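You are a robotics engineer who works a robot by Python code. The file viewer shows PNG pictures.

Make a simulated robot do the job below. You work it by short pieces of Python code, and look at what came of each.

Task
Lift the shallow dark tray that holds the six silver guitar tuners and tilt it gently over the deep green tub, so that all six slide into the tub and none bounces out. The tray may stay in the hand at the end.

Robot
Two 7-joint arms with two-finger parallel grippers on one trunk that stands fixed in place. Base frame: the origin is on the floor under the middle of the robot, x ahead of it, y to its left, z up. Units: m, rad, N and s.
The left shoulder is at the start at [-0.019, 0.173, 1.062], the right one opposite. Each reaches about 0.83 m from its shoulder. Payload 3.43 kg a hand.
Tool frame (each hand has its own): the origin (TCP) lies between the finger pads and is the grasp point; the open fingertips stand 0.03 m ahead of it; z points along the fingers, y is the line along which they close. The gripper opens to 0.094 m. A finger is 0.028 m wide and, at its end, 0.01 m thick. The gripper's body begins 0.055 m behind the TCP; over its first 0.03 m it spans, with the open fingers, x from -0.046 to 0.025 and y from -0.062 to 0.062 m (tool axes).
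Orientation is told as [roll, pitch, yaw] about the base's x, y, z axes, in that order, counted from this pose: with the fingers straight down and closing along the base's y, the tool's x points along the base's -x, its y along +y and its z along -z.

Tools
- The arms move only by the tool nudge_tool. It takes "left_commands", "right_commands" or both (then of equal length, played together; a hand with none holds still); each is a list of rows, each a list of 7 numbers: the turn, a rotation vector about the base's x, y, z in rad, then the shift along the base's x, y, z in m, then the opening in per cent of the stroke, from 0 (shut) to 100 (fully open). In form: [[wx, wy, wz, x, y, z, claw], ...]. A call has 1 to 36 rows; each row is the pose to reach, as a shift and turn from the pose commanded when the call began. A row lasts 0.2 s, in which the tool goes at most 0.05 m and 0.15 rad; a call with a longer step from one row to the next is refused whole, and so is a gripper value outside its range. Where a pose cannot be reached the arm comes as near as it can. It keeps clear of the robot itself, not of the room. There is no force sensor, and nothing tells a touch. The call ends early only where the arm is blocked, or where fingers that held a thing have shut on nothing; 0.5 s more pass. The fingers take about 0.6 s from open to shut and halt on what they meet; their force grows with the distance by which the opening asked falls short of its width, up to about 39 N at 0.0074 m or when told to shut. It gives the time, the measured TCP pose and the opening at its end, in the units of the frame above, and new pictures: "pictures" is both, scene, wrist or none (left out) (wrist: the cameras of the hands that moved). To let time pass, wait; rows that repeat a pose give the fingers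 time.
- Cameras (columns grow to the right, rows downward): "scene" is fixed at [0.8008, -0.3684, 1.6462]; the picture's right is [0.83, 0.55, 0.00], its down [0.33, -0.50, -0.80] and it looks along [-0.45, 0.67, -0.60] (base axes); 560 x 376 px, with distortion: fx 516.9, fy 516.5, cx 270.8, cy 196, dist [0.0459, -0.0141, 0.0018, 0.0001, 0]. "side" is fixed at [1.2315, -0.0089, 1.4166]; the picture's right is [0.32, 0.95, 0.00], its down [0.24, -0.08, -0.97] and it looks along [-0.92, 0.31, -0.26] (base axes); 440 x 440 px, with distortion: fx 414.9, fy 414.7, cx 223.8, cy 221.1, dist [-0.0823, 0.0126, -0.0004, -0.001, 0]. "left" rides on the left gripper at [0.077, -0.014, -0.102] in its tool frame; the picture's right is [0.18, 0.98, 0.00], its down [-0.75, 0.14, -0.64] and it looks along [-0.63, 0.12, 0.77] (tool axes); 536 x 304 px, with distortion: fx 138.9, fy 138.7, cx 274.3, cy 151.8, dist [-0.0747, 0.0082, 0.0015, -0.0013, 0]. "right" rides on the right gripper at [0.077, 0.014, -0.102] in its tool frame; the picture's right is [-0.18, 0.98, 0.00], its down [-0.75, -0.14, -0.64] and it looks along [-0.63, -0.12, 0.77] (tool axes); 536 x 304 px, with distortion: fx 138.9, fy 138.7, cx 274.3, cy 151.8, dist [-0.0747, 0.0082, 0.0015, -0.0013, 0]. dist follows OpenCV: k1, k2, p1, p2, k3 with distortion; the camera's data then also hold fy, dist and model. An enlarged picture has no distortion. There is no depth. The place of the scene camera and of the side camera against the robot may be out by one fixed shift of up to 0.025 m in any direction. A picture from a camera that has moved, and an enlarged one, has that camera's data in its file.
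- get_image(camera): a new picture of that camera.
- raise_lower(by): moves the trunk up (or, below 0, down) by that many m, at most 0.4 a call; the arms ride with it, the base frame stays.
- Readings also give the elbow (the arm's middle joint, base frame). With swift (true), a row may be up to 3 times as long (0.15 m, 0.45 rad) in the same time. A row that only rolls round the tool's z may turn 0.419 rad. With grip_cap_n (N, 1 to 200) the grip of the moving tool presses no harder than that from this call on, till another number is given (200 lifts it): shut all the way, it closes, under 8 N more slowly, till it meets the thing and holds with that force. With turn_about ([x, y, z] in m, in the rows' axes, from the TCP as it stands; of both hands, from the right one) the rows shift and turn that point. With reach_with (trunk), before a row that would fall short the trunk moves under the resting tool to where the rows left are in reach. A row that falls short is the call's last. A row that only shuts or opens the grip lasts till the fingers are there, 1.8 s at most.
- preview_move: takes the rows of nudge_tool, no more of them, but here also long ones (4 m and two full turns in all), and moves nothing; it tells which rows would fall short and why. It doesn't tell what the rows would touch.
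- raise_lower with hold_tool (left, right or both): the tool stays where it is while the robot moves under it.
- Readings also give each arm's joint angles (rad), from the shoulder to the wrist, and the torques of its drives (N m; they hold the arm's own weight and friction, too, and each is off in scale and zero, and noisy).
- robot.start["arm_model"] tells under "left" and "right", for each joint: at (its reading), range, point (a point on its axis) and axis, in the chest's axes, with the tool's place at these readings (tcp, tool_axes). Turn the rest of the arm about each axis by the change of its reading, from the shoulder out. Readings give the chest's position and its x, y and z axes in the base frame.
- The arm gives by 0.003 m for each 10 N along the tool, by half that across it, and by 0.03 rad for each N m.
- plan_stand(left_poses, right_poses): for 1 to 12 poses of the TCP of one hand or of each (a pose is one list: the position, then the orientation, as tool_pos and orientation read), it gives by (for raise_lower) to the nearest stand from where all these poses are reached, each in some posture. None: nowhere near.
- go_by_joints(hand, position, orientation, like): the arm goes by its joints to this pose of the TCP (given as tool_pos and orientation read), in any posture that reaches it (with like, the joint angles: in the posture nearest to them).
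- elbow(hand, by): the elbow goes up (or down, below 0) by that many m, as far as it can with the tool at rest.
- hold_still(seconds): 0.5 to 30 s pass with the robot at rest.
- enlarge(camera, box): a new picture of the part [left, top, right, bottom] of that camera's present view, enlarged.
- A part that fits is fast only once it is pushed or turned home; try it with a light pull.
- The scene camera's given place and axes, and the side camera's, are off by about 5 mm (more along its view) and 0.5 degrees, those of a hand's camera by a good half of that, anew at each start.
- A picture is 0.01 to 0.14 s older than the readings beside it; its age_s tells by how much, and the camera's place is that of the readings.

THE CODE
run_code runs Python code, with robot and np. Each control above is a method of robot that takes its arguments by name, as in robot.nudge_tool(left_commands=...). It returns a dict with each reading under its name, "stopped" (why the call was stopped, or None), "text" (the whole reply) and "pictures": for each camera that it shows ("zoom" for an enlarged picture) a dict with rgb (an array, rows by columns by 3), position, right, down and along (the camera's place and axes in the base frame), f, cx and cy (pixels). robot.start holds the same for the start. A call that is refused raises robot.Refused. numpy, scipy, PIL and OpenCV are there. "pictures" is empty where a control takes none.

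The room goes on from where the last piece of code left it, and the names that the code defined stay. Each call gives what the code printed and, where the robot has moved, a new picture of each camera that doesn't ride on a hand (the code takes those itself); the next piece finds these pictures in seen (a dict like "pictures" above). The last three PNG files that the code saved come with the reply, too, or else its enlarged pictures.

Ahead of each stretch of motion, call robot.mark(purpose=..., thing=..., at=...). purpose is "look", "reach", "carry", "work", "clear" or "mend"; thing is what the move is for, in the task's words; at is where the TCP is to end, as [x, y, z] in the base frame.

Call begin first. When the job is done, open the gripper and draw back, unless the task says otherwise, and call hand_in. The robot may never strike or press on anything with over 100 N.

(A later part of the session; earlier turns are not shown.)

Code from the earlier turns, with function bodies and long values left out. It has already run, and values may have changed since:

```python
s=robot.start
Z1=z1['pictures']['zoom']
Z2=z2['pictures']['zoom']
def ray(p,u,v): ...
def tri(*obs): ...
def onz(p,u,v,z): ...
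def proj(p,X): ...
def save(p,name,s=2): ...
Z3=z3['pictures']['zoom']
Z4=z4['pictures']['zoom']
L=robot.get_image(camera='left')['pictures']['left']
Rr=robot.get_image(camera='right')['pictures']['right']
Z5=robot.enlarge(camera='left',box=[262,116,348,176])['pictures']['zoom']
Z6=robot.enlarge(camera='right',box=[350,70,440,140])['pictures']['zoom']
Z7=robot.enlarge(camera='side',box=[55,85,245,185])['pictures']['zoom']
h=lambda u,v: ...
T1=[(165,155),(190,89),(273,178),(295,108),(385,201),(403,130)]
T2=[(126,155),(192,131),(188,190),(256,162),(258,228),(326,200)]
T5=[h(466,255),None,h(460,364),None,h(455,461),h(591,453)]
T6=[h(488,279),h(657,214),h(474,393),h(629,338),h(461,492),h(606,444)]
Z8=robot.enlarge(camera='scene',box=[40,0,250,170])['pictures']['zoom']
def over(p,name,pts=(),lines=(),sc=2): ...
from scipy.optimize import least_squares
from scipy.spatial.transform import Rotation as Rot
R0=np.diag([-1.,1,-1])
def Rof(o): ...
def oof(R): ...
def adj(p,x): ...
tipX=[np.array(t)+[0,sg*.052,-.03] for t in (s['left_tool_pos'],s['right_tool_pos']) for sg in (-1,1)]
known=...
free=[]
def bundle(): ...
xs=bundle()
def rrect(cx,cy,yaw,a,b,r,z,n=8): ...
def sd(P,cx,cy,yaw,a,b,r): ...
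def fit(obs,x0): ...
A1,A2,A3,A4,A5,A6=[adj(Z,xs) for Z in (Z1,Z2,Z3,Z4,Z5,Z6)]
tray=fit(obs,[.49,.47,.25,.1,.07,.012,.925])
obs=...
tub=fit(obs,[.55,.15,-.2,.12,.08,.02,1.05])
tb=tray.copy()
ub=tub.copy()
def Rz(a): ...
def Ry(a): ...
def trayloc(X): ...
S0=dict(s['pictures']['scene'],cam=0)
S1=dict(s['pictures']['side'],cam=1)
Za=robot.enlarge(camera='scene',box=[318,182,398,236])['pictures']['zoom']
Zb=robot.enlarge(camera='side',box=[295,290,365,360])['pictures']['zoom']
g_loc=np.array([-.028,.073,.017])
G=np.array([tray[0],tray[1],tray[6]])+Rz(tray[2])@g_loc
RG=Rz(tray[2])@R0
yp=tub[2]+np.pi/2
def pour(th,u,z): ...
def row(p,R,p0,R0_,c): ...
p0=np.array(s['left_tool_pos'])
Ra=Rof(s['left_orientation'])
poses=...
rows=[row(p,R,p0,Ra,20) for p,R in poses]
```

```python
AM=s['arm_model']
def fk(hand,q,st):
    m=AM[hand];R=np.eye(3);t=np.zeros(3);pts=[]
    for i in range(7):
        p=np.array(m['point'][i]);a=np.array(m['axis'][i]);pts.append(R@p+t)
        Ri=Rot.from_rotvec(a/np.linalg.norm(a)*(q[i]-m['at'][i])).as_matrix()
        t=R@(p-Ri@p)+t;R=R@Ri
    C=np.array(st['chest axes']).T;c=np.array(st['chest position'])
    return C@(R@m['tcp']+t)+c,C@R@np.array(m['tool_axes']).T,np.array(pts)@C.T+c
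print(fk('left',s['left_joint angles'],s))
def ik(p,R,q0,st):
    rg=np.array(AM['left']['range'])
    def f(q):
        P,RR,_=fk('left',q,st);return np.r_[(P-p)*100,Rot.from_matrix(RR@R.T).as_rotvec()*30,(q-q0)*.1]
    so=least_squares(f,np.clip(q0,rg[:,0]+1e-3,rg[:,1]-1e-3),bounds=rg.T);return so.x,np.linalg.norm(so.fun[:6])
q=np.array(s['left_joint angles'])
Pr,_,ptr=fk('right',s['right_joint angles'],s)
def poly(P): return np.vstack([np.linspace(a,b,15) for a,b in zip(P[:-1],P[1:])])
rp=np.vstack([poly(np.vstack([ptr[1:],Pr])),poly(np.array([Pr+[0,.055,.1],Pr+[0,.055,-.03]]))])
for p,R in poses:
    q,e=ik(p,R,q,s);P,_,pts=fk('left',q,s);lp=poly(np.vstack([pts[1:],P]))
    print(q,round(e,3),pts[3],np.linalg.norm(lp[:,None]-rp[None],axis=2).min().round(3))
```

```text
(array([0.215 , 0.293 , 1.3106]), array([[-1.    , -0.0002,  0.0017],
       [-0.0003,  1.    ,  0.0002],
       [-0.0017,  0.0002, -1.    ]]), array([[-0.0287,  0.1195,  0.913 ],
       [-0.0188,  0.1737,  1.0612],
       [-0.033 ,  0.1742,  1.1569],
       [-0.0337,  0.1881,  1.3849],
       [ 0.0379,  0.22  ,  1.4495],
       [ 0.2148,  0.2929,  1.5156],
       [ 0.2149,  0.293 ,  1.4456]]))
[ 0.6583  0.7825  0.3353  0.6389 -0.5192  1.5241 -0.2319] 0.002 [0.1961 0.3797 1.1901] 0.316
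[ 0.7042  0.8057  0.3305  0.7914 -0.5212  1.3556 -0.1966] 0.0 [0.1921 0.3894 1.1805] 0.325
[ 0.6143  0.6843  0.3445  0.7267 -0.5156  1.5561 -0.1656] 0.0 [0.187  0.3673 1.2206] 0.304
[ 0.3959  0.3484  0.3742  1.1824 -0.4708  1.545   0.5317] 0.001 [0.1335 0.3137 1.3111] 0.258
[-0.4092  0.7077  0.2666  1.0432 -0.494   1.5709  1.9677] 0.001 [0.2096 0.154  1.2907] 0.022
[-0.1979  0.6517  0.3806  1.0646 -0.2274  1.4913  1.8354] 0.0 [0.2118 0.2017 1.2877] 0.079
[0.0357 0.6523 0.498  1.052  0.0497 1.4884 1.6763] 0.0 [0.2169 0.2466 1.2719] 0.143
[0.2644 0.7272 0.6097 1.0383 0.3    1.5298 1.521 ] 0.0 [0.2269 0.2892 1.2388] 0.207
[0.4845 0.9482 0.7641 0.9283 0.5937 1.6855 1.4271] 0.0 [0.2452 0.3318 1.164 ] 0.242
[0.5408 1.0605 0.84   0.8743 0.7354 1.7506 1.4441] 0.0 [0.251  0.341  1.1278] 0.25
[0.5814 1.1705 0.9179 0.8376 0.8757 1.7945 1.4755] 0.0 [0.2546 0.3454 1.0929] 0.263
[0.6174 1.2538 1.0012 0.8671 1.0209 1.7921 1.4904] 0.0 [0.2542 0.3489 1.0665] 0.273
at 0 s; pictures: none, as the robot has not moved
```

```python
g_loc=np.array([-.030,.073,.017])
G=np.array([tray[0],tray[1],tray[6]])+Rz(tray[2])@g_loc
def sm(t): return t*t*(3-2*t)
def bez(P,t):
    P=[np.array(a,float) for a in P]
    while len(P)>1: P=[a*(1-t)+b*t for a,b in zip(P[:-1],P[1:])]
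    return P[0]
pre=G+[0,0,.04]
N=18;rows=[];rr=[]
w=Rot.from_matrix(RG@Ra.T).as_rotvec()
for i in range(1,N+1):
    t=sm(i/N);p=bez([p0,pre+[0,0,.15],pre],t)
    rows.append([*(w*t),*(p-p0),float(100-80*min(1,i/12))]);rr.append([0,0,0,-.03*t,-.2*t,0,100])
print(np.linalg.norm(np.diff(np.array(rows)[:,3:6],axis=0),axis=1).max())
robot.mark(purpose='reach',thing='shallow dark tray',at=list(map(float,G)))
r=robot.nudge_tool(left_commands=rows,right_commands=rr,pictures='wrist');print(r['text'])
cp,cR=pre.copy(),RG.copy()
W=r['pictures']['left'];W['cam']=2
over(adj(W,xs),'a.png',lines=[rrect(*tray)],pts=xs[27:].reshape(-1,3))
Z9=robot.enlarge(camera='left',box=[170,70,350,180])['pictures']['zoom'];Z9['cam']=2
over(adj(Z9,xs),'b.png',lines=[rrect(*tray)],pts=xs[27:].reshape(-1,3))
def tipl(r):
    R=Rof(r['left_orientation']);p=np.array(r['left_tool_pos']);w=r['left_gripper_width']/2
    return [[p+R@[a,sg*(w+b),.03] for a,b in [(-.014,0),(.014,0),(.014,.01),(-.014,.01),(-.014,0)]] for sg in (-1,1)]
Z10=robot.enlarge(camera='scene',box=[315,165,415,232])['pictures']['zoom'];Z10['cam']=0
over(adj(Z10,xs),'c.png',lines=tipl(r))
```

```text
0.0449375300354536
time: 4.0
left_tool_pos: [0.4506, 0.5361, 0.9813]
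left_orientation: [0.0, 0.0, 0.254]
left_gripper_width: 0.0189
left_joint angles: [0.798, 0.833, 0.698, 0.705, -0.799, 1.525, -0.138]
left_joint torques: [-3.12, -26.32, 2.14, -3.82, 0.01, -0.03, -0.06]
left_elbow: [0.1852, 0.3982, 1.1747]
right_tool_pos: [0.2661, -0.1736, 1.3095]
right_orientation: [-0.002, 0.001, 0.0]
right_gripper_width: 0.0938
right_joint angles: [-1.115, -0.03, -0.529, 1.304, -0.374, 1.979, 0.445]
right_joint torques: [-1.78, -0.17, 2.54, -5.11, 0.07, -0.07, -0.05]
right_elbow: [0.0243, -0.2735, 1.3678]
left joints allow a turn about the tool's z of: [2.967, -3.316]
right joints allow a turn about the tool's z of: [2.443, -3.316]
trunk travel left (down, up): [-0.335, 0.0]
chest position: [-0.0487, 0.0004, 1.0631]
chest axes: [[0.9977, 0.0, -0.0671], [0.0, 1.0, -0.0001], [0.0671, 0.0001, 0.9977]]
at 4 s; pictures: scene, side, a.png, b.png, c.png
```

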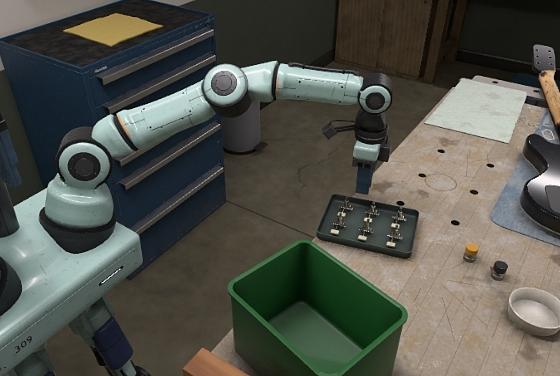

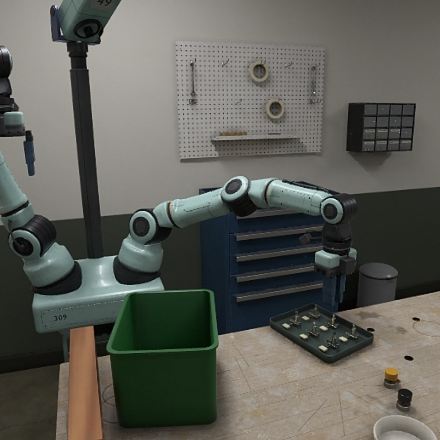

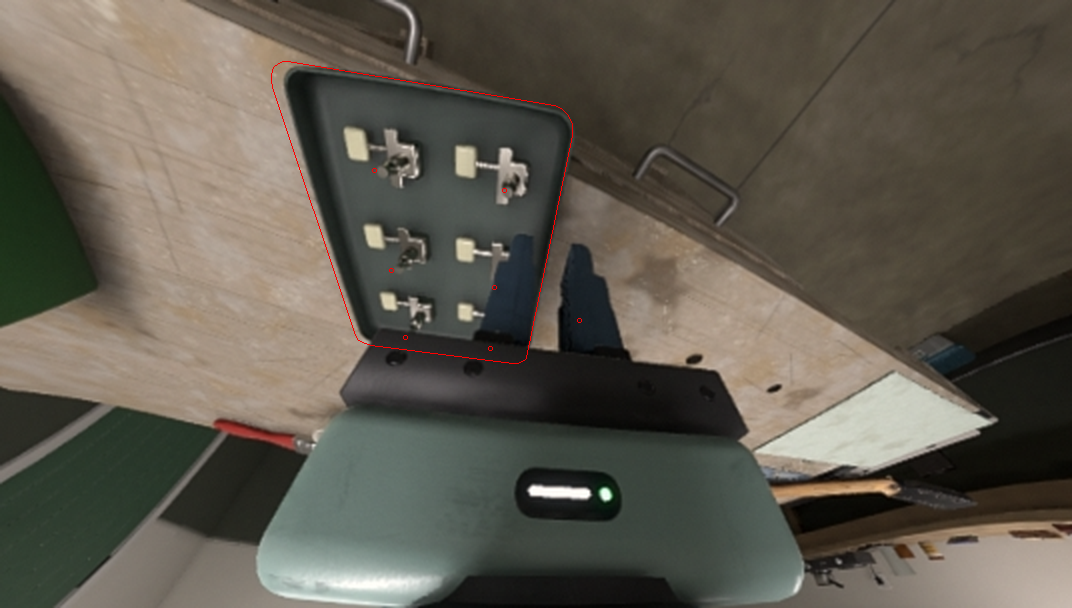

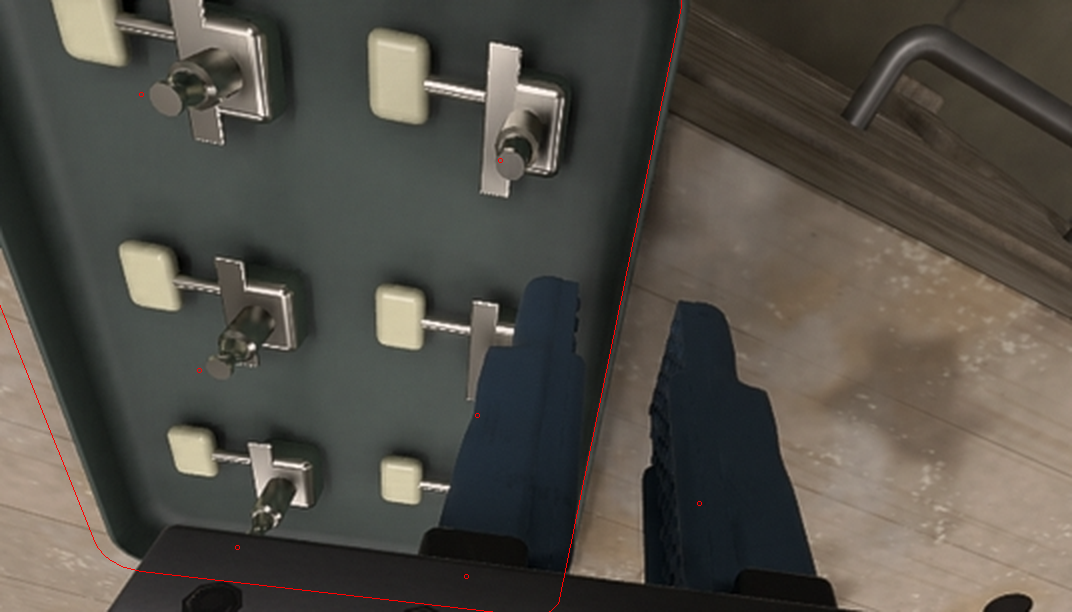

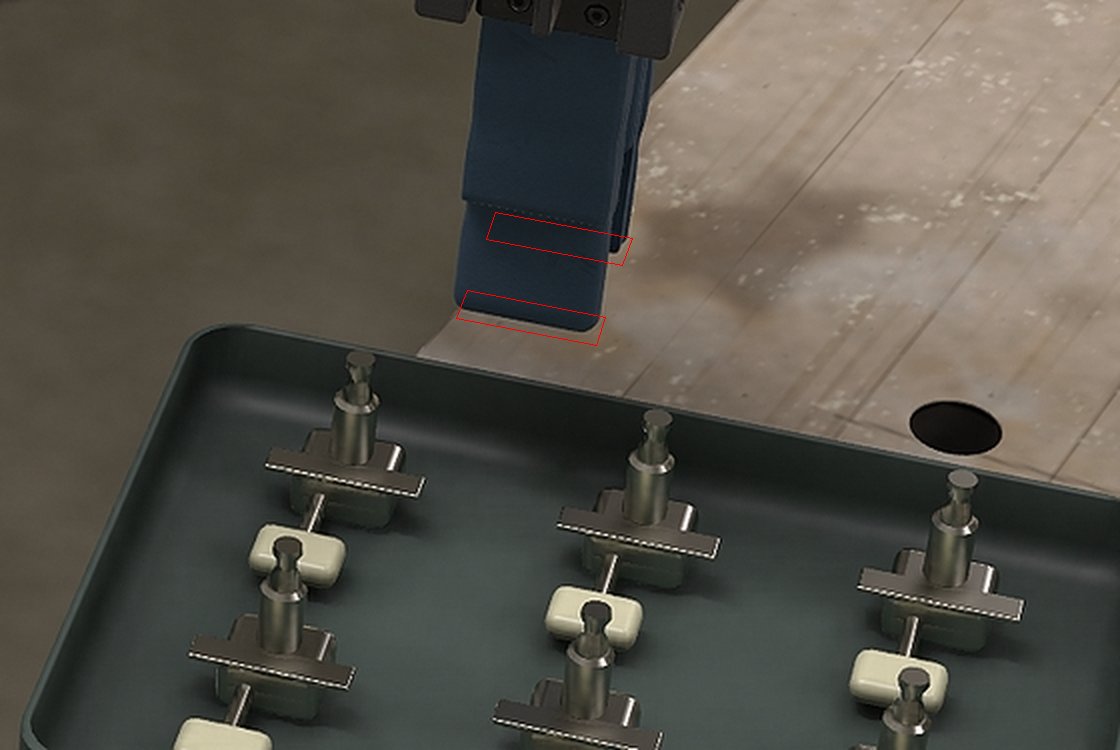

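```python
Z11=robot.enlarge(camera='side',box=[298,270,368,340])['pictures']['zoom'];Z11['cam']=1
over(adj(Z11,xs),'a.png',lines=tipl(r))
Z12=robot.enlarge(camera='left',box=[235,90,325,145])['pictures']['zoom'];Z12['cam']=2
over(adj(Z12,xs),'b.png',lines=tipl(r))
Z13=robot.enlarge(camera='left',box=[130,25,360,190])['pictures']['zoom'];Z13['cam']=2
save(Z13,'c.png')
```

```text
at 4 s; pictures: a.png, b.png, c.png
```

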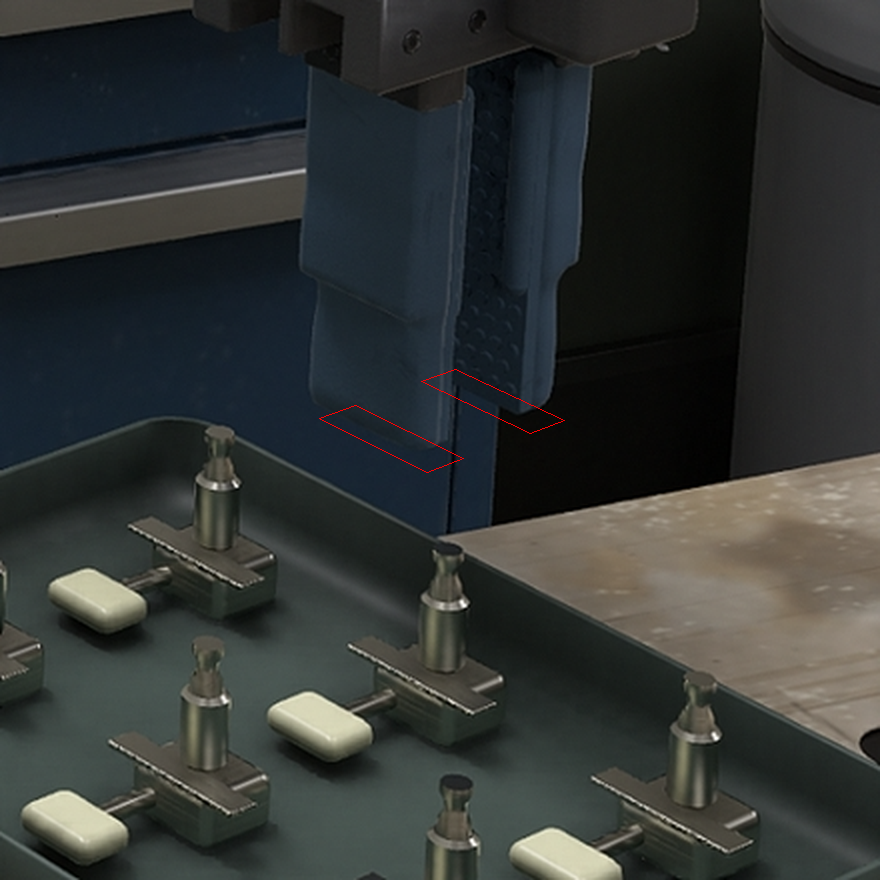

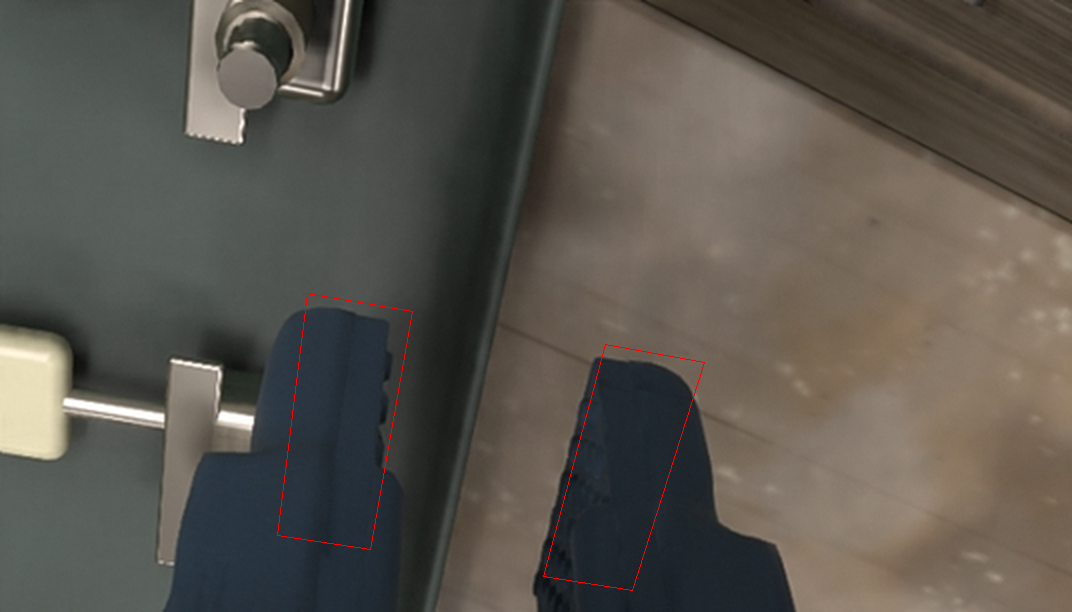

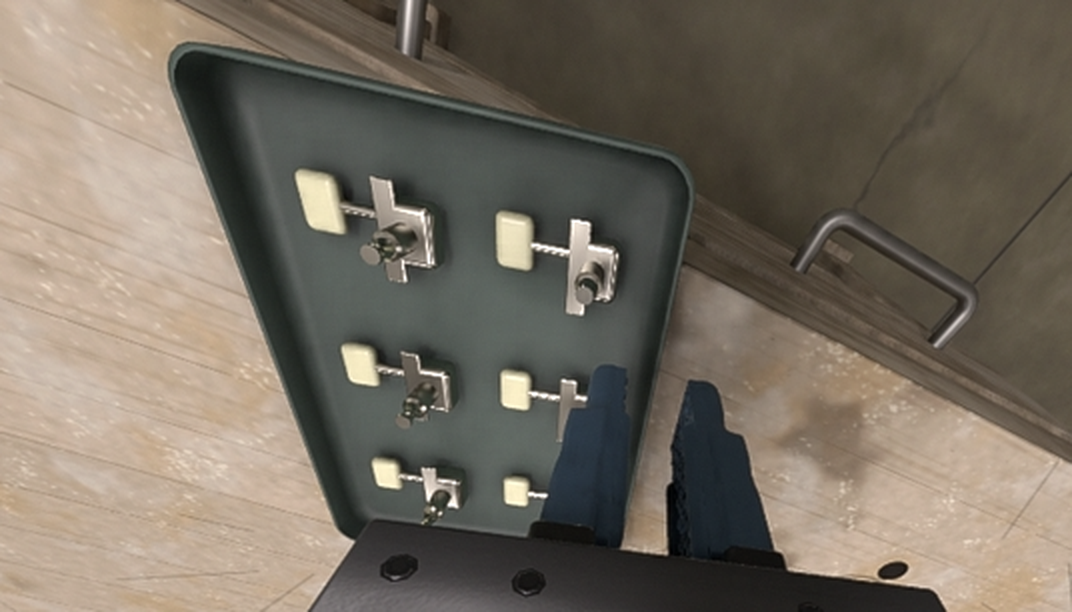

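```python
Rm=Rof(r['left_orientation']);pm=np.array(r['left_tool_pos']);wm=r['left_gripper_width']/2
free[0].append((Z9,h(167,98)));free[1].append((Z9,h(511,165)));free[2].append((Z9,h(219,367)))
known+=[(Z10,pm+Rm@[0,-(wm+.009),.0295],h(527,321)),(Z11,pm+Rm@[0,-(wm+.005),.03],h(381,423)),(Z11,pm+Rm@[0,(wm+.005),.03],h(484,385)),(Z12,pm+Rm@[.013,0,.029],h(492,338))]
xs=bundle()
A1,A2,A3,A4,A5,A6,A13,A12=[adj(Z,xs) for Z in (Z1,Z2,Z3,Z4,Z5,Z6,Z13,Z12)]
obs=[(A1,uv) for uv in [(140,76),(250,95),(350,116),(460,137),(474,148),(460,225),(444,298),(430,306),(250,266),(80,229),(71,218),(100,150),(131,82)]]
obs+=[(A2,uv) for uv in [(34,178),(110,147),(180,125),(290,179),(397,238),(320,277),(243,310),(140,250)]]
obs+=[(A13,h(*uv)) for uv in [(168,70),(190,43),(430,97),(665,152),(694,195),(626,530),(335,520),(250,293)]]
obs+=[(A12,h(*uv)) for uv in [(563,5),(440,605)]]
tray=fit(obs,tray)
obs=[(A3,h(*uv)) for uv in [(96,310),(115,272),(280,172),(480,68),(520,78),(750,237),(975,394),(999,440),(980,478),(820,615),(300,522),(105,335)]]
obs+=[(A4,h(*uv)) for uv in [(157,385),(205,243),(255,112),(310,86),(500,79),(660,73),(712,95),(725,230),(736,350),(680,390),(440,402),(205,412)]]
tub=fit(obs,tub)
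print(trayloc(pm))
for uv in [(557,5),(496,300),(435,605)]: print(trayloc(onz(A12,*h(*uv),tray[6])))
# tuner housing foot (floor height)
Aa,Ab=adj(Za,xs),adj(Zb,xs)
print(tri((Aa,*h(803,495)),(Ab,*h(481,497))))
over(A13,'a.png',lines=[rrect(*tray)])
```

```text
cost 17.441087279385833
[ 0.0053  0.0011 -0.009 ]
[[ 0.0001  0.0007 -0.0017  0.0011 -0.0032 -0.003 ]
 [ 0.0006  0.0001  0.0017 -0.0018 -0.0015  0.011 ]
 [ 0.0012  0.0007 -0.0041  0.007  -0.0006  0.0004]
 [ 0.0006  0.0001 -0.0036 -0.0004  0.007   0.0012]]
[[0.4448 0.4401 0.9398]
 [0.4286 0.5024 0.9397]
 [0.5026 0.455  0.94  ]
 [0.4865 0.5168 0.9411]
 [0.5603 0.47   0.9404]
 [0.5444 0.5322 0.9403]
 [0.5206 0.6007 0.9004]]
[0.0004 0.0005 0.0005]
[0.4976 0.4741 0.2552 0.0994 0.0746 0.011  0.9215] 0.0006180624962653746
[ 0.5654  0.1089 -0.2591  0.1141  0.0893  0.0228  1.0495] 0.0008742752592832975
[-0.0298  0.0719  0.0598]
[-0.0665  0.0743  0.    ]
[-0.033   0.0744  0.    ]
[0.0125 0.0747 0.    ]
(array([0.4977, 0.5118, 0.906 ]), [0.0001, 0.0001])
at 4 s; pictures: a.png
```

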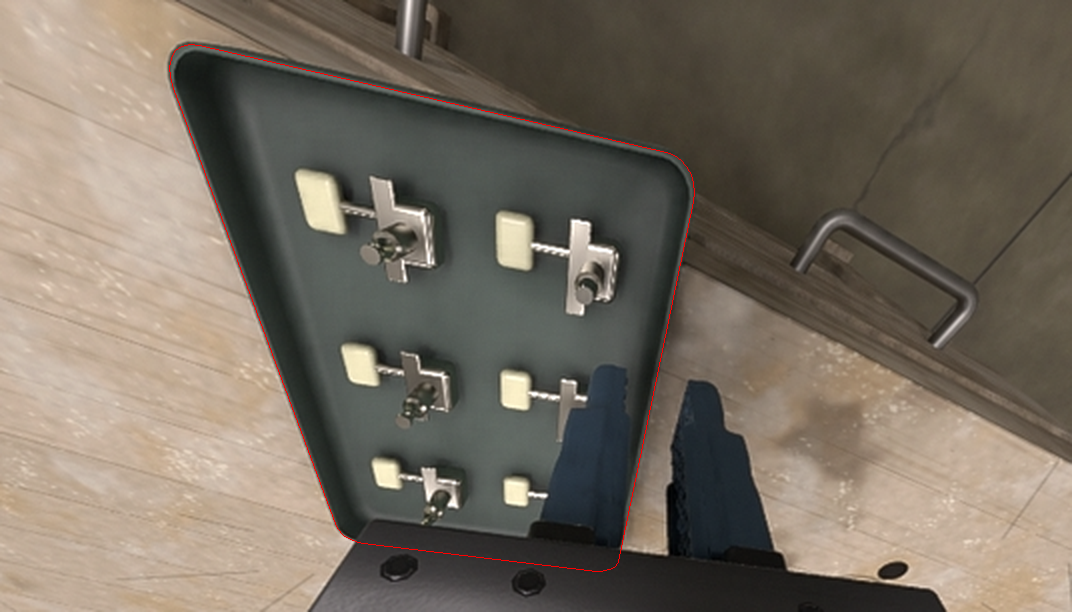

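```python
g_loc=np.array([-.030,.0734,.0155])
G=np.array([tray[0],tray[1],tray[6]])+Rz(tray[2])@g_loc
d=G-pm;print(d)
robot.mark(purpose='reach',thing='shallow dark tray',at=list(map(float,G)))
rows=[[0,0,0,d[0]*a,d[1]*a,d[2]*b,c] for a,b,c in [(.6,.2,20),(1,.55,20),(1,.85,20),(1,1,20),(1,1,0)]]
r=robot.nudge_tool(left_commands=rows,pictures='wrist');print(r['text']);cp=cp+d
W=r['pictures']['left'];W['cam']=2;Wg=W;rg=r
over(adj(W,xs),'a.png',lines=[rrect(*tray)])
Z=robot.enlarge(camera='scene',box=[305,175,435,270])['pictures']['zoom'];Z['cam']=0
over(adj(Z,xs),'b.png',lines=[rrect(*tray)])
Z=robot.enlarge(camera='side',box=[260,275,385,375])['pictures']['zoom'];Z['cam']=1
over(adj(Z,xs),'c.png',lines=[rrect(*tray)])
```

```text
[-0.0005  0.0014 -0.0443]
time: 5.7
left_tool_pos: [0.4502, 0.5365, 0.9375]
left_orientation: [0.0, 0.0, 0.254]
left_gripper_width: 0.0021
left_joint angles: [0.836, 0.862, 0.679, 0.796, -0.798, 1.414, -0.11]
left_joint torques: [-3.7, -26.46, 2.33, -4.19, -0.01, 0.14, -0.03]
left_elbow: [0.1802, 0.4065, 1.1644]
right_tool_pos: [0.2662, -0.1736, 1.3095]
right_orientation: [-0.002, 0.001, 0.0]
right_gripper_width: 0.0938
right_joint angles: [-1.114, -0.028, -0.529, 1.304, -0.374, 1.979, 0.445]
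right_joint torques: [-2.0, -0.77, 2.68, -4.7, 0.14, -0.01, -0.08]
right_elbow: [0.0243, -0.2735, 1.3678]
left joints allow a turn about the tool's z of: [2.967, -3.316]
trunk travel left (down, up): [-0.335, 0.0]
chest position: [-0.0488, 0.0003, 1.0631]
chest axes: [[0.9977, 0.0, -0.0671], [0.0, 1.0, 0.0], [0.0671, 0.0, 0.9977]]
at 6 s; pictures: scene, side, a.png, b.png, c.png
```

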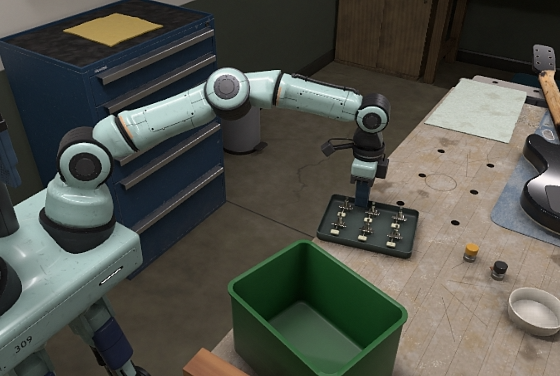

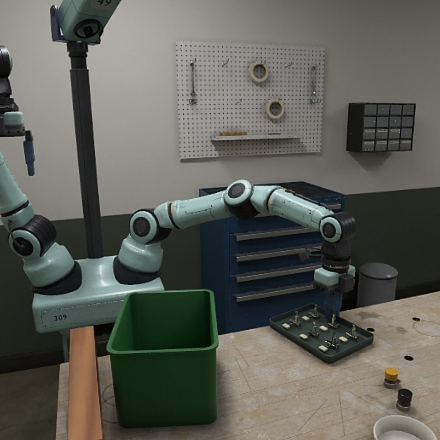

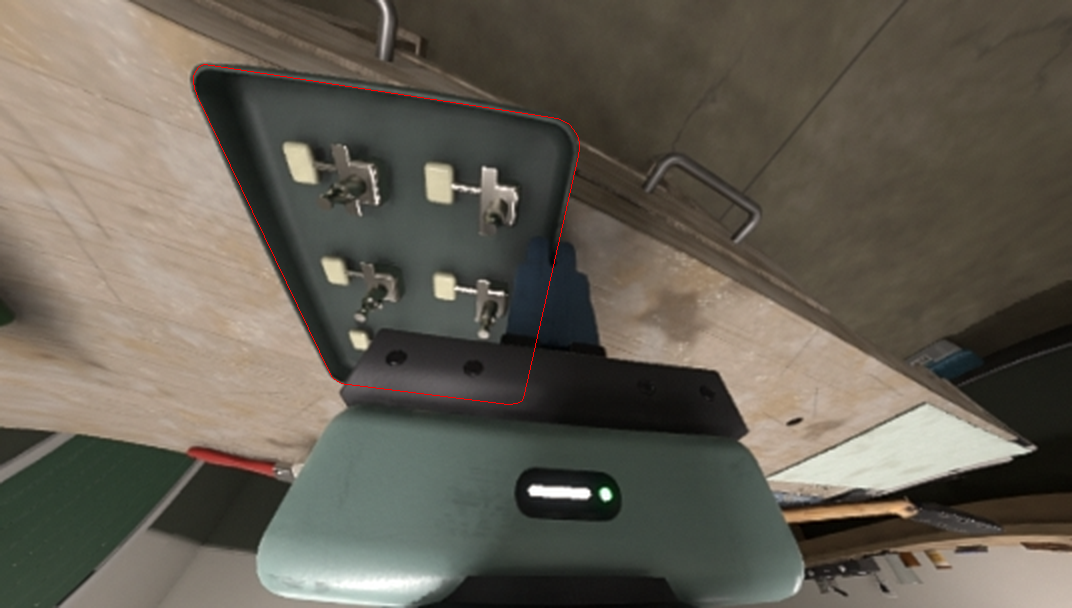

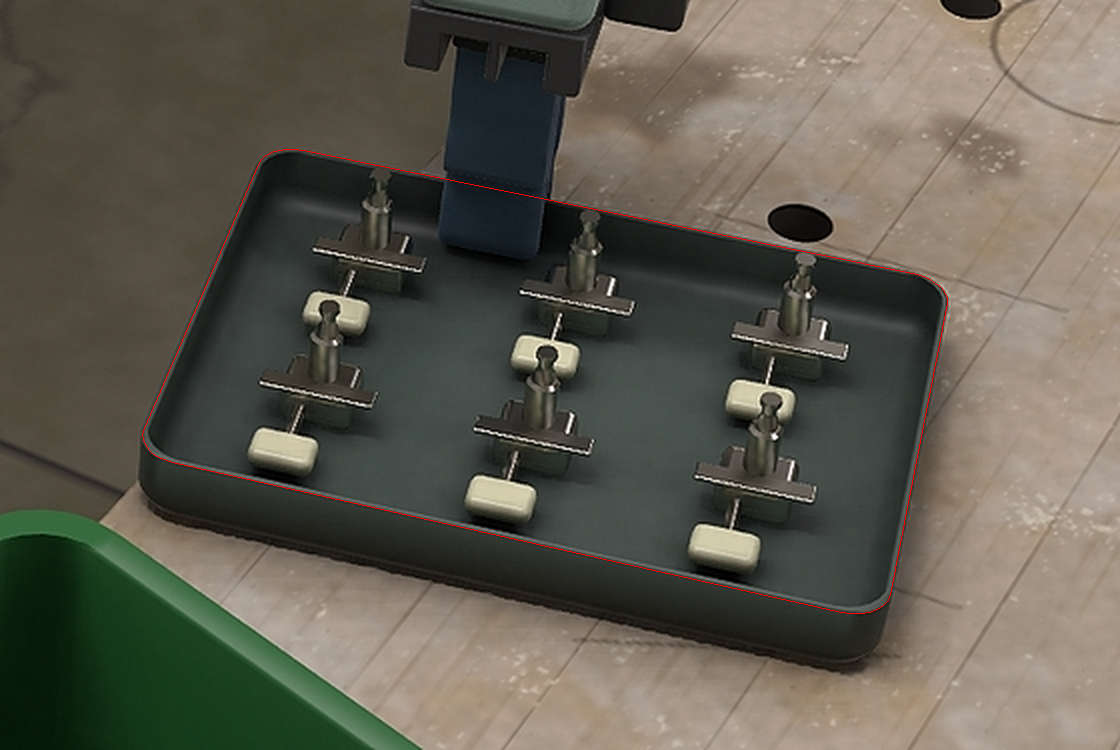

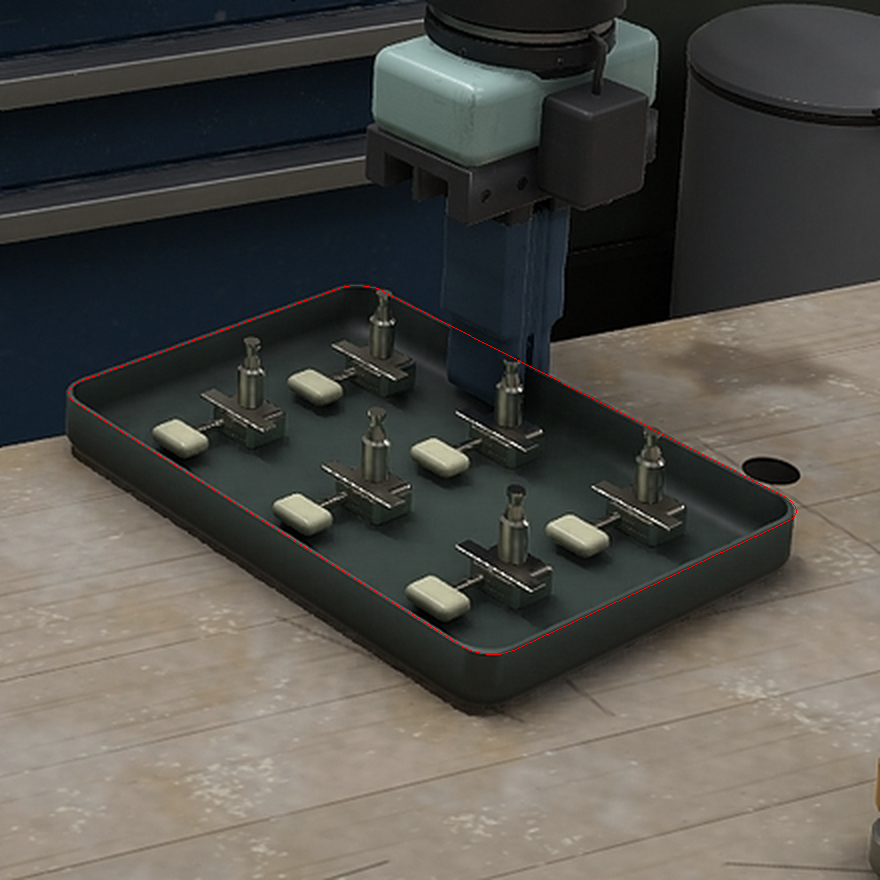

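```python
Rg=Rof(rg['left_orientation']);pg=np.array(rg['left_tool_pos'])
rim_tool=(rrect(*tray)-pg)@Rg
def rimnow(r): return rim_tool@Rof(r['left_orientation']).T+np.array(r['left_tool_pos'])
def look(r,extra=None):
    rim=rimnow(r)
    W=r['pictures']['left'];W['cam']=2;over(adj(W,xs),'a.png',lines=[rim])
    out=[]
    for cam,S,nm,c in (('scene',S0,'b.png',0),('side',S1,'c.png',1)):
        q=proj(adj(S,xs),rim if extra is None else np.vstack([rim,extra]));H,Wd=S['rgb'].shape[:2]
        box=[int(max(0,q[:,0].min()-15)),int(max(0,q[:,1].min()-20)),int(min(Wd,q[:,0].max()+15)),int(min(H,q[:,1].max()+20))]
        Z=robot.enlarge(camera=cam,box=box)['pictures']['zoom'];Z['cam']=c;over(adj(Z,xs),nm,lines=[rim]);out.append(Z)
    return out
robot.mark(purpose='carry',thing='shallow dark tray',at=list(map(float,pour(0,-.02,1.1)[0])))
rows=[[0,0,0,0,0,.04*sm(i/6),0] for i in range(1,7)]
r=robot.nudge_tool(left_commands=rows,pictures='wrist');print(r['text']);cp=cp+[0,0,.04]
Zs=look(r)
```

```text
time: 7.5
left_tool_pos: [0.4503, 0.5373, 0.9766]
left_orientation: [0.005, 0.001, 0.252]
left_gripper_width: 0.0021
left_joint angles: [0.791, 0.838, 0.67, 0.702, -0.787, 1.515, -0.145]
left_joint torques: [-3.96, -28.16, 2.44, -4.41, 0.2, 0.05, -0.05]
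left_elbow: [0.1842, 0.3978, 1.1716]
right_tool_pos: [0.2664, -0.1734, 1.3095]
right_orientation: [-0.002, 0.001, 0.0]
right_gripper_width: 0.0938
right_joint angles: [-1.114, -0.028, -0.529, 1.302, -0.374, 1.979, 0.445]
right_joint torques: [-2.34, -0.69, 2.55, -5.01, 0.13, -0.02, -0.07]
right_elbow: [0.0243, -0.2735, 1.3678]
left joints allow a turn about the tool's z of: [2.967, -3.316]
trunk travel left (down, up): [-0.335, 0.0]
chest position: [-0.0487, 0.0004, 1.0631]
chest axes: [[0.9977, 0.0, -0.0672], [0.0, 1.0, -0.0001], [0.0672, 0.0001, 0.9977]]
at 7 s; pictures: scene, side, a.png, b.png, c.png
```

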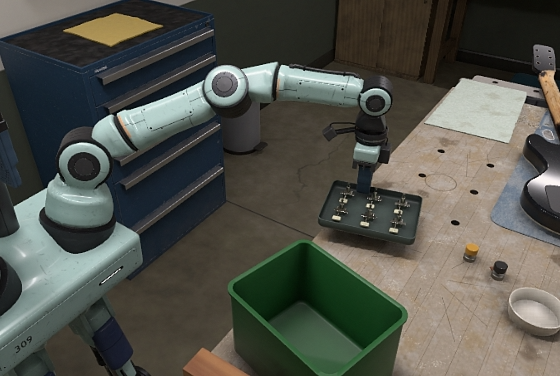

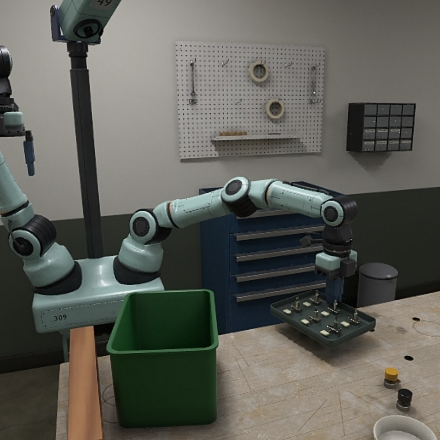

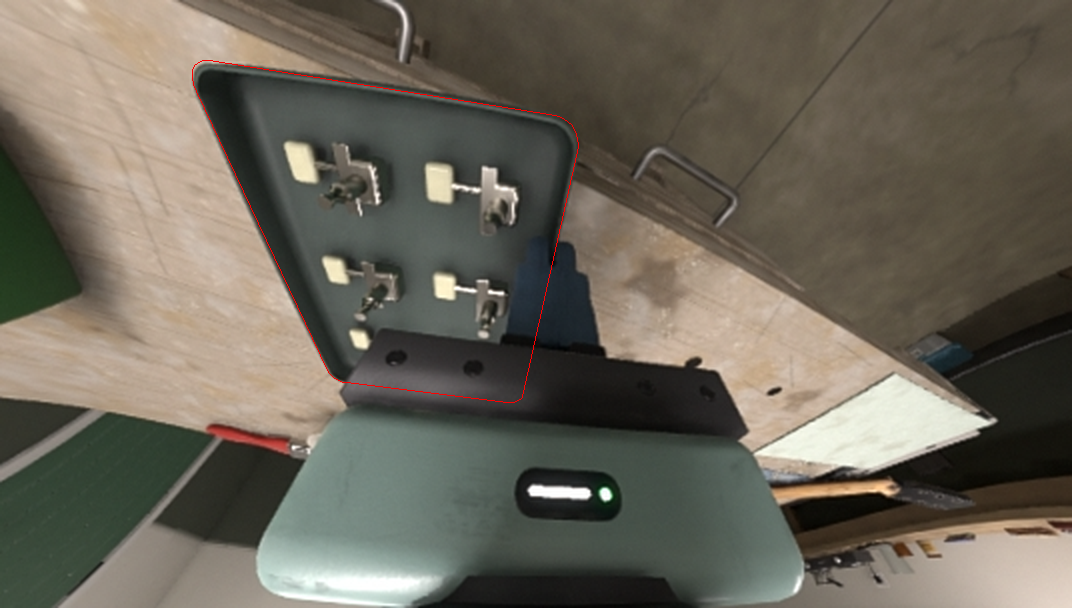

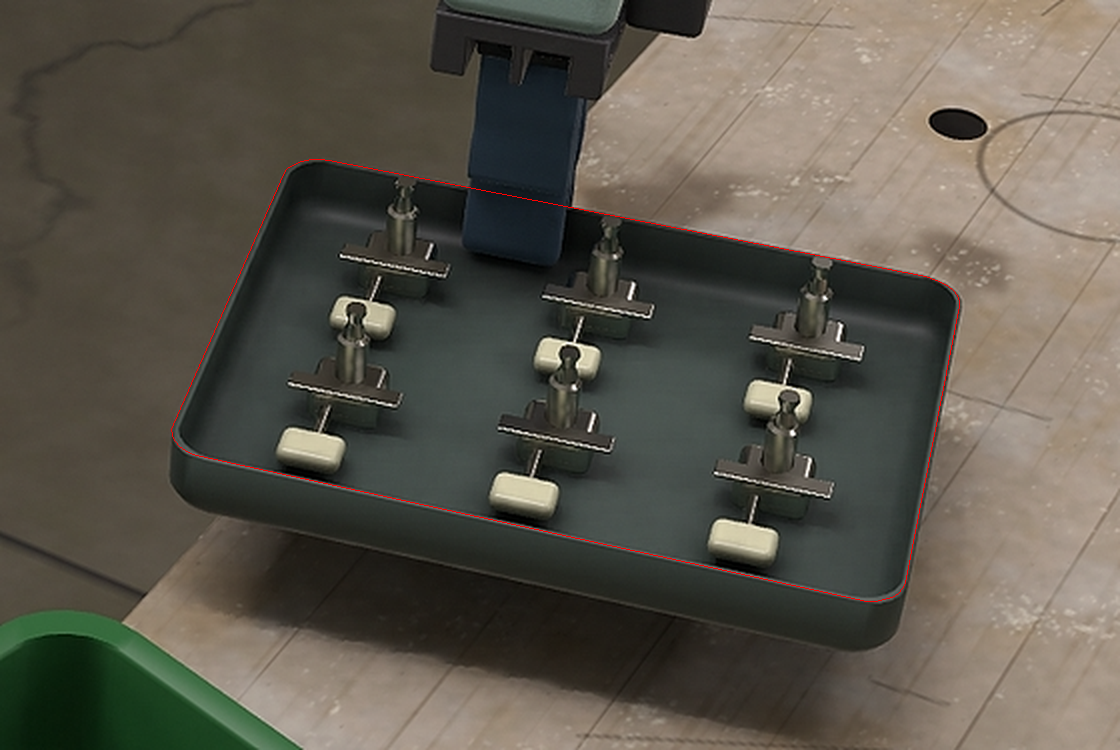

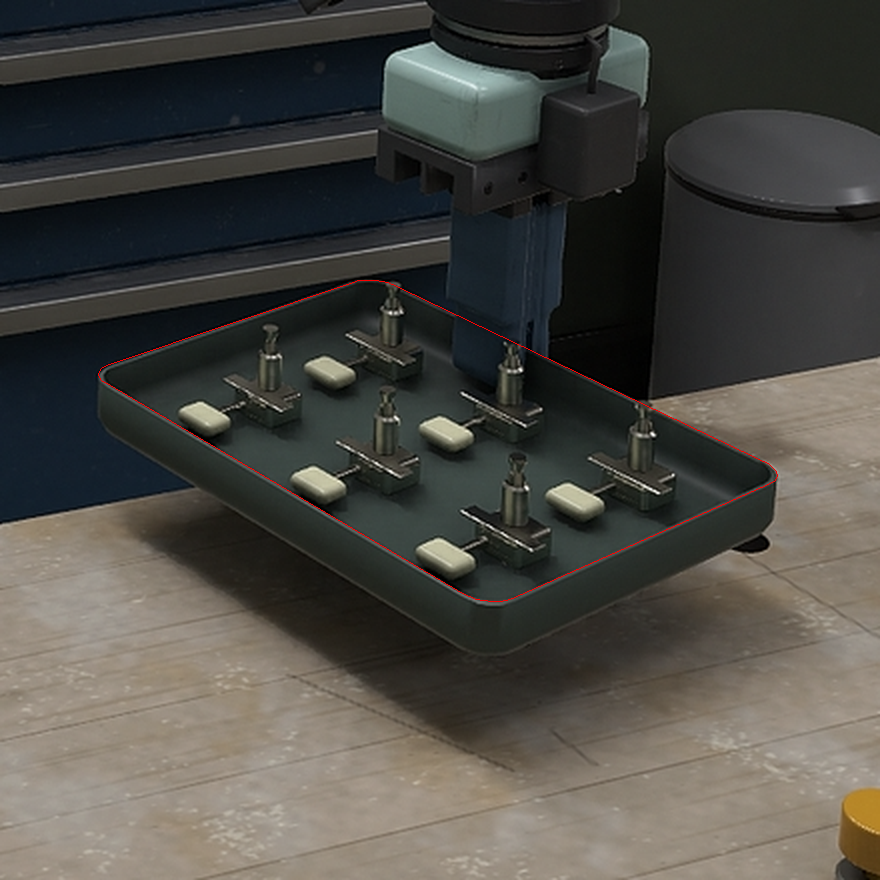

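```python
g_loc=trayloc(pg);yp=tub[2]+np.pi/2
pe,Re=pour(0,-.025,1.095)
w=Rot.from_matrix(Re@cR.T).as_rotvec()
def dense(P,n=10): return np.vstack([np.linspace(a,b,max(2,int(np.linalg.norm(a-b)/.004))) for a,b in zip(P[:-1],P[1:])])
ti=tub.copy();ti[3:5]-=.008;ti[5]-=.008
tubpts=np.vstack([dense(rrect(*tub)),dense(rrect(*ti))]+[dense(rrect(*ti))-[0,0,k] for k in (.01,.02,.03,.04,.05,.06)])
gx,gy=np.meshgrid(np.linspace(-.099,.099,50),np.linspace(-.0745,.0745,38))
bot=np.c_[gx.ravel(),gy.ravel(),np.full(gx.size,-.021)]
tray_tool=np.vstack([(bot-g_loc)@R0,dense(rim_tool)])
hand_tool=np.array([[x,y,z] for x in (-.046,0,.03) for y in np.linspace(-.062,.062,15) for z in np.linspace(-.24,-.055,30)])
from scipy.spatial import cKDTree
tt=cKDTree(tubpts)
def clear(p,R): return round(tt.query(tray_tool@R.T+p)[0].min(),3),round(tt.query(hand_tool@R.T+p)[0].min(),3)
ts=np.linspace(0,1,300);C=np.array([bez([cp,cp+[0,-.02,.16],[.44,.3,1.15],pe],t) for t in ts])
al=np.r_[0,np.cumsum(np.linalg.norm(np.diff(C,axis=0),axis=1))];N=26;rows=[];cl=[]
for i in range(1,N+1):
    t=sm(i/N);p=np.array([np.interp(t*al[-1],al,C[:,k]) for k in range(3)]);R=Rot.from_rotvec(w*t).as_matrix()@cR
    rows.append(row(p,R,cp,cR,0));cl.append(clear(p,R)[0])
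print(al[-1],np.array(cl),pe)
pv=robot.preview_move(left_commands=rows)['text'];print(pv)
if min(cl)>.02 and 'every row' in pv:
    robot.mark(purpose='carry',thing='shallow dark tray',at=list(map(float,pe)))
    r=robot.nudge_tool(left_commands=rows,pictures='wrist');print(r['text']);cp,cR=pe,Re
    Zs=look(r,rrect(*tub))
    W=r['pictures']['left'];over(adj(W,xs),'a.png',lines=[rimnow(r),dense(rrect(*tub))])
```

```text
0.6291942995991631 [0.179 0.177 0.172 0.165 0.15  0.132 0.111 0.084 0.057 0.035 0.034 0.039
 0.042 0.043 0.043 0.042 0.041 0.039 0.036 0.034 0.031 0.029 0.027 0.026
 0.025 0.024] [ 0.4559 -0.022   1.111 ]
every row is in reach
time: 13.1
left_tool_pos: [0.4566, -0.0215, 1.1106]
left_orientation: [0.003, 0.001, 1.311]
left_gripper_width: 0.0021
left_joint angles: [-0.241, 0.784, 0.639, 1.038, -0.731, 1.642, 2.094]
left_joint torques: [-5.37, -23.07, 3.1, -4.66, -0.09, -0.04, 0.05]
left_elbow: [0.2305, 0.1696, 1.2681]
right_tool_pos: [0.2663, -0.1736, 1.3097]
right_orientation: [-0.002, 0.001, 0.0]
right_gripper_width: 0.0938
right_joint angles: [-1.115, -0.03, -0.529, 1.302, -0.375, 1.979, 0.445]
right_joint torques: [-2.18, -0.36, 2.73, -4.55, 0.16, -0.03, -0.03]
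right_elbow: [0.0243, -0.2735, 1.3678]
left joints allow a turn about the tool's z of: [5.236, -1.047]
trunk travel left (down, up): [-0.335, 0.0]
chest position: [-0.0485, 0.0003, 1.0631]
chest axes: [[0.9977, 0.0, -0.0674], [0.0, 1.0, 0.0], [0.0674, 0.0, 0.9977]]
at 13 s; pictures: scene, side, b.png, c.png, a.png
```

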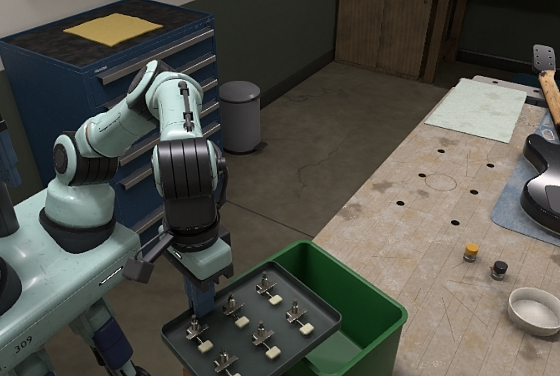

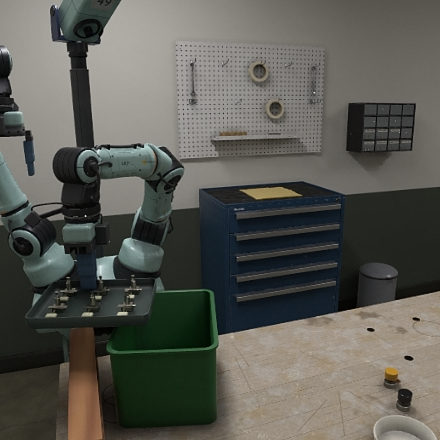

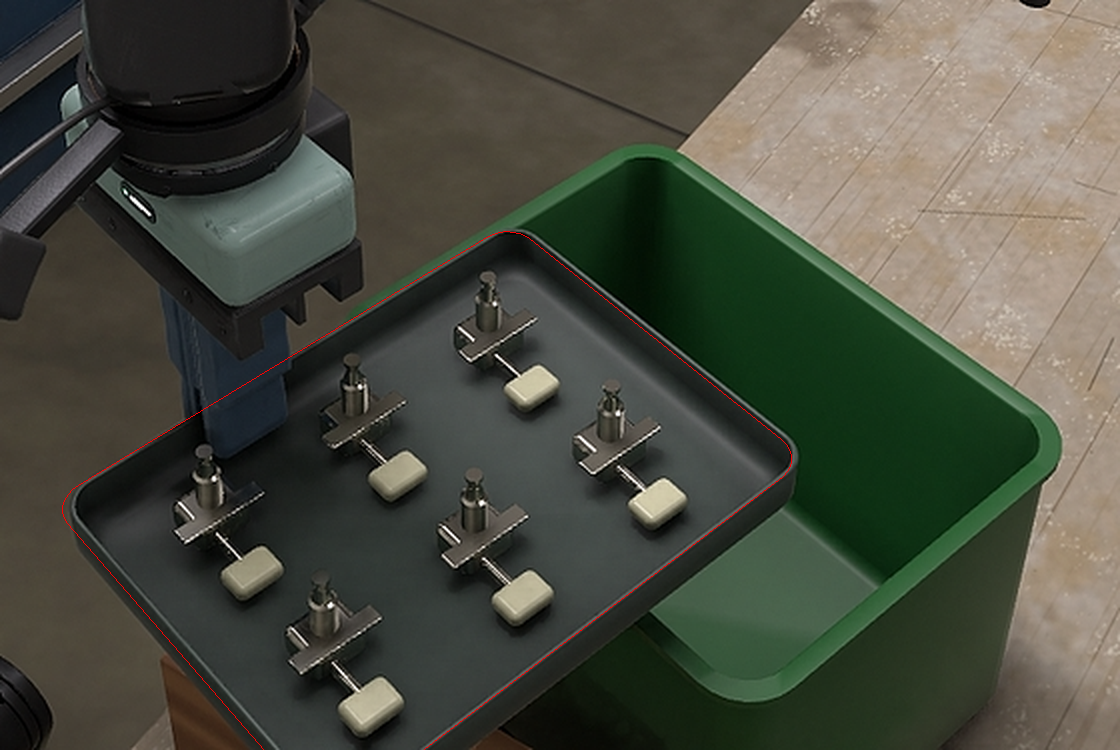

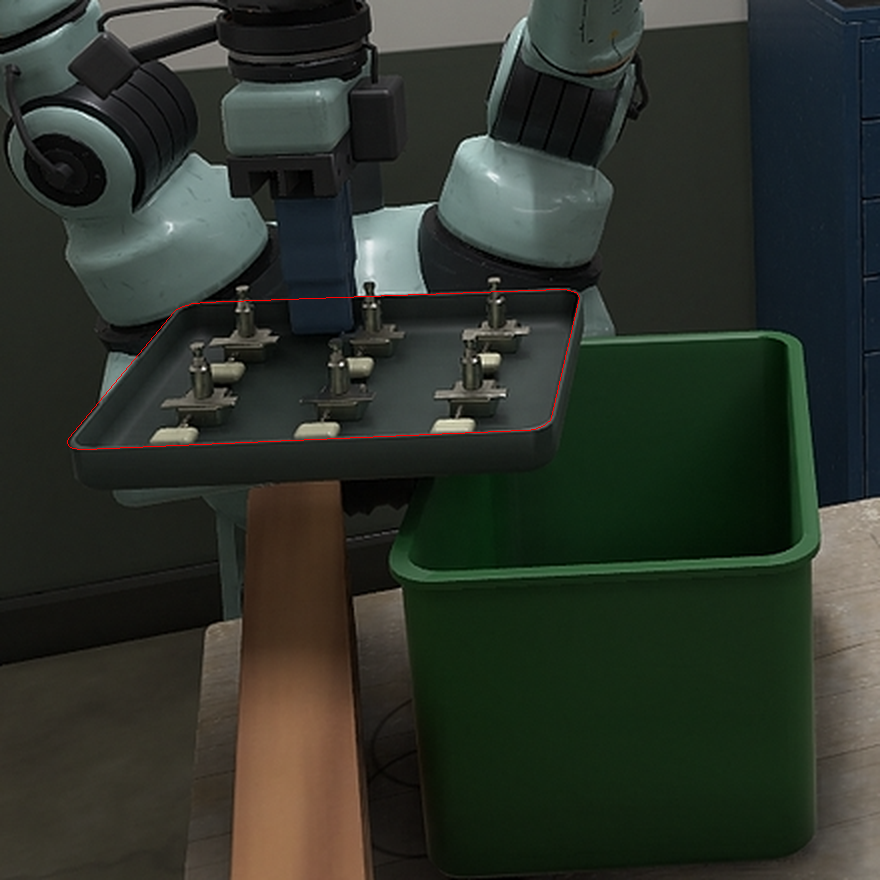

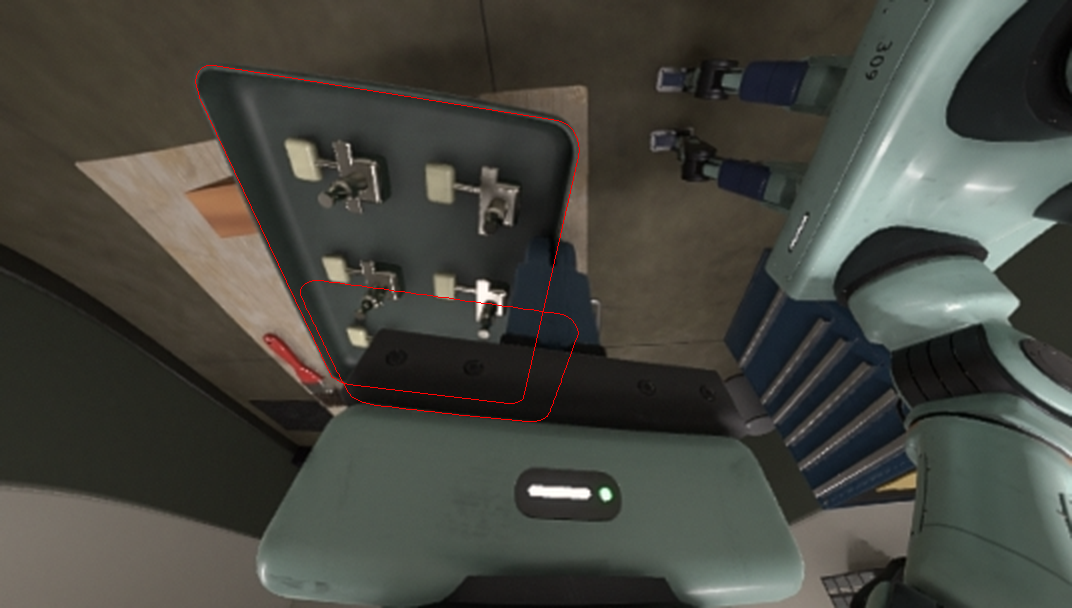

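```python
from scipy.interpolate import PchipInterpolator
K=np.array([(0,-.025,1.095),(20,-.022,1.068),(40,-.02,1.046),(60,-.02,1.025),(90,-.022,1.012),(105,-.023,1.025),(120,-.024,1.05),(135,-.024,1.085)])
uz=PchipInterpolator(K[:,0],K[:,1:])
def tilt(a,b,N):
    global cp,cR,r
    rows=[];cl=[]
    for i in range(1,N+1):
        t=.5*sm(i/N)+.5*i/N;th=a+(b-a)*t;p,R=pour(th,*uz(th));rows.append(row(p,R,cp,cR,0));cl.append(clear(p,R))
    pv=robot.preview_move(left_commands=rows)['text'];print(pv,np.min(cl,0))
    if np.min(cl)>.012 and 'every row' in pv:
        robot.mark(purpose='work',thing='shallow dark tray, tilted over the deep green tub',at=list(map(float,p)))
        r=robot.nudge_tool(left_commands=rows,pictures='wrist');print(r['text']);cp,cR=p,R
        return look(r,rrect(*tub))
Zs=tilt(0,70,30)
```

```text
every row is in reach [0.015 0.072]
time: 19.6
left_tool_pos: [0.4828, 0.079, 1.1454]
left_orientation: [-0.01, 1.216, 1.301]
left_gripper_width: 0.0021
left_joint angles: [0.487, 0.929, 1.086, 0.988, 0.073, 1.541, 1.651]
left_joint torques: [-4.88, -24.19, 4.81, -2.57, 1.8, -0.27, -0.3]
left_elbow: [0.2409, 0.3272, 1.1786]
right_tool_pos: [0.266, -0.1734, 1.3097]
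right_orientation: [-0.002, 0.001, 0.0]
right_gripper_width: 0.0938
right_joint angles: [-1.115, -0.03, -0.527, 1.306, -0.374, 1.979, 0.447]
right_joint torques: [-2.26, -0.62, 2.68, -4.93, 0.13, -0.01, -0.03]
right_elbow: [0.0243, -0.2735, 1.3678]
left joints allow a turn about the tool's z of: [5.236, -1.571]
trunk travel left (down, up): [-0.335, 0.0]
chest position: [-0.0483, 0.0004, 1.0634]
chest axes: [[0.9978, 0.0, -0.0665], [0.0, 1.0, -0.0001], [0.0665, 0.0001, 0.9978]]
at 20 s; pictures: scene, side, a.png, b.png, c.png
```

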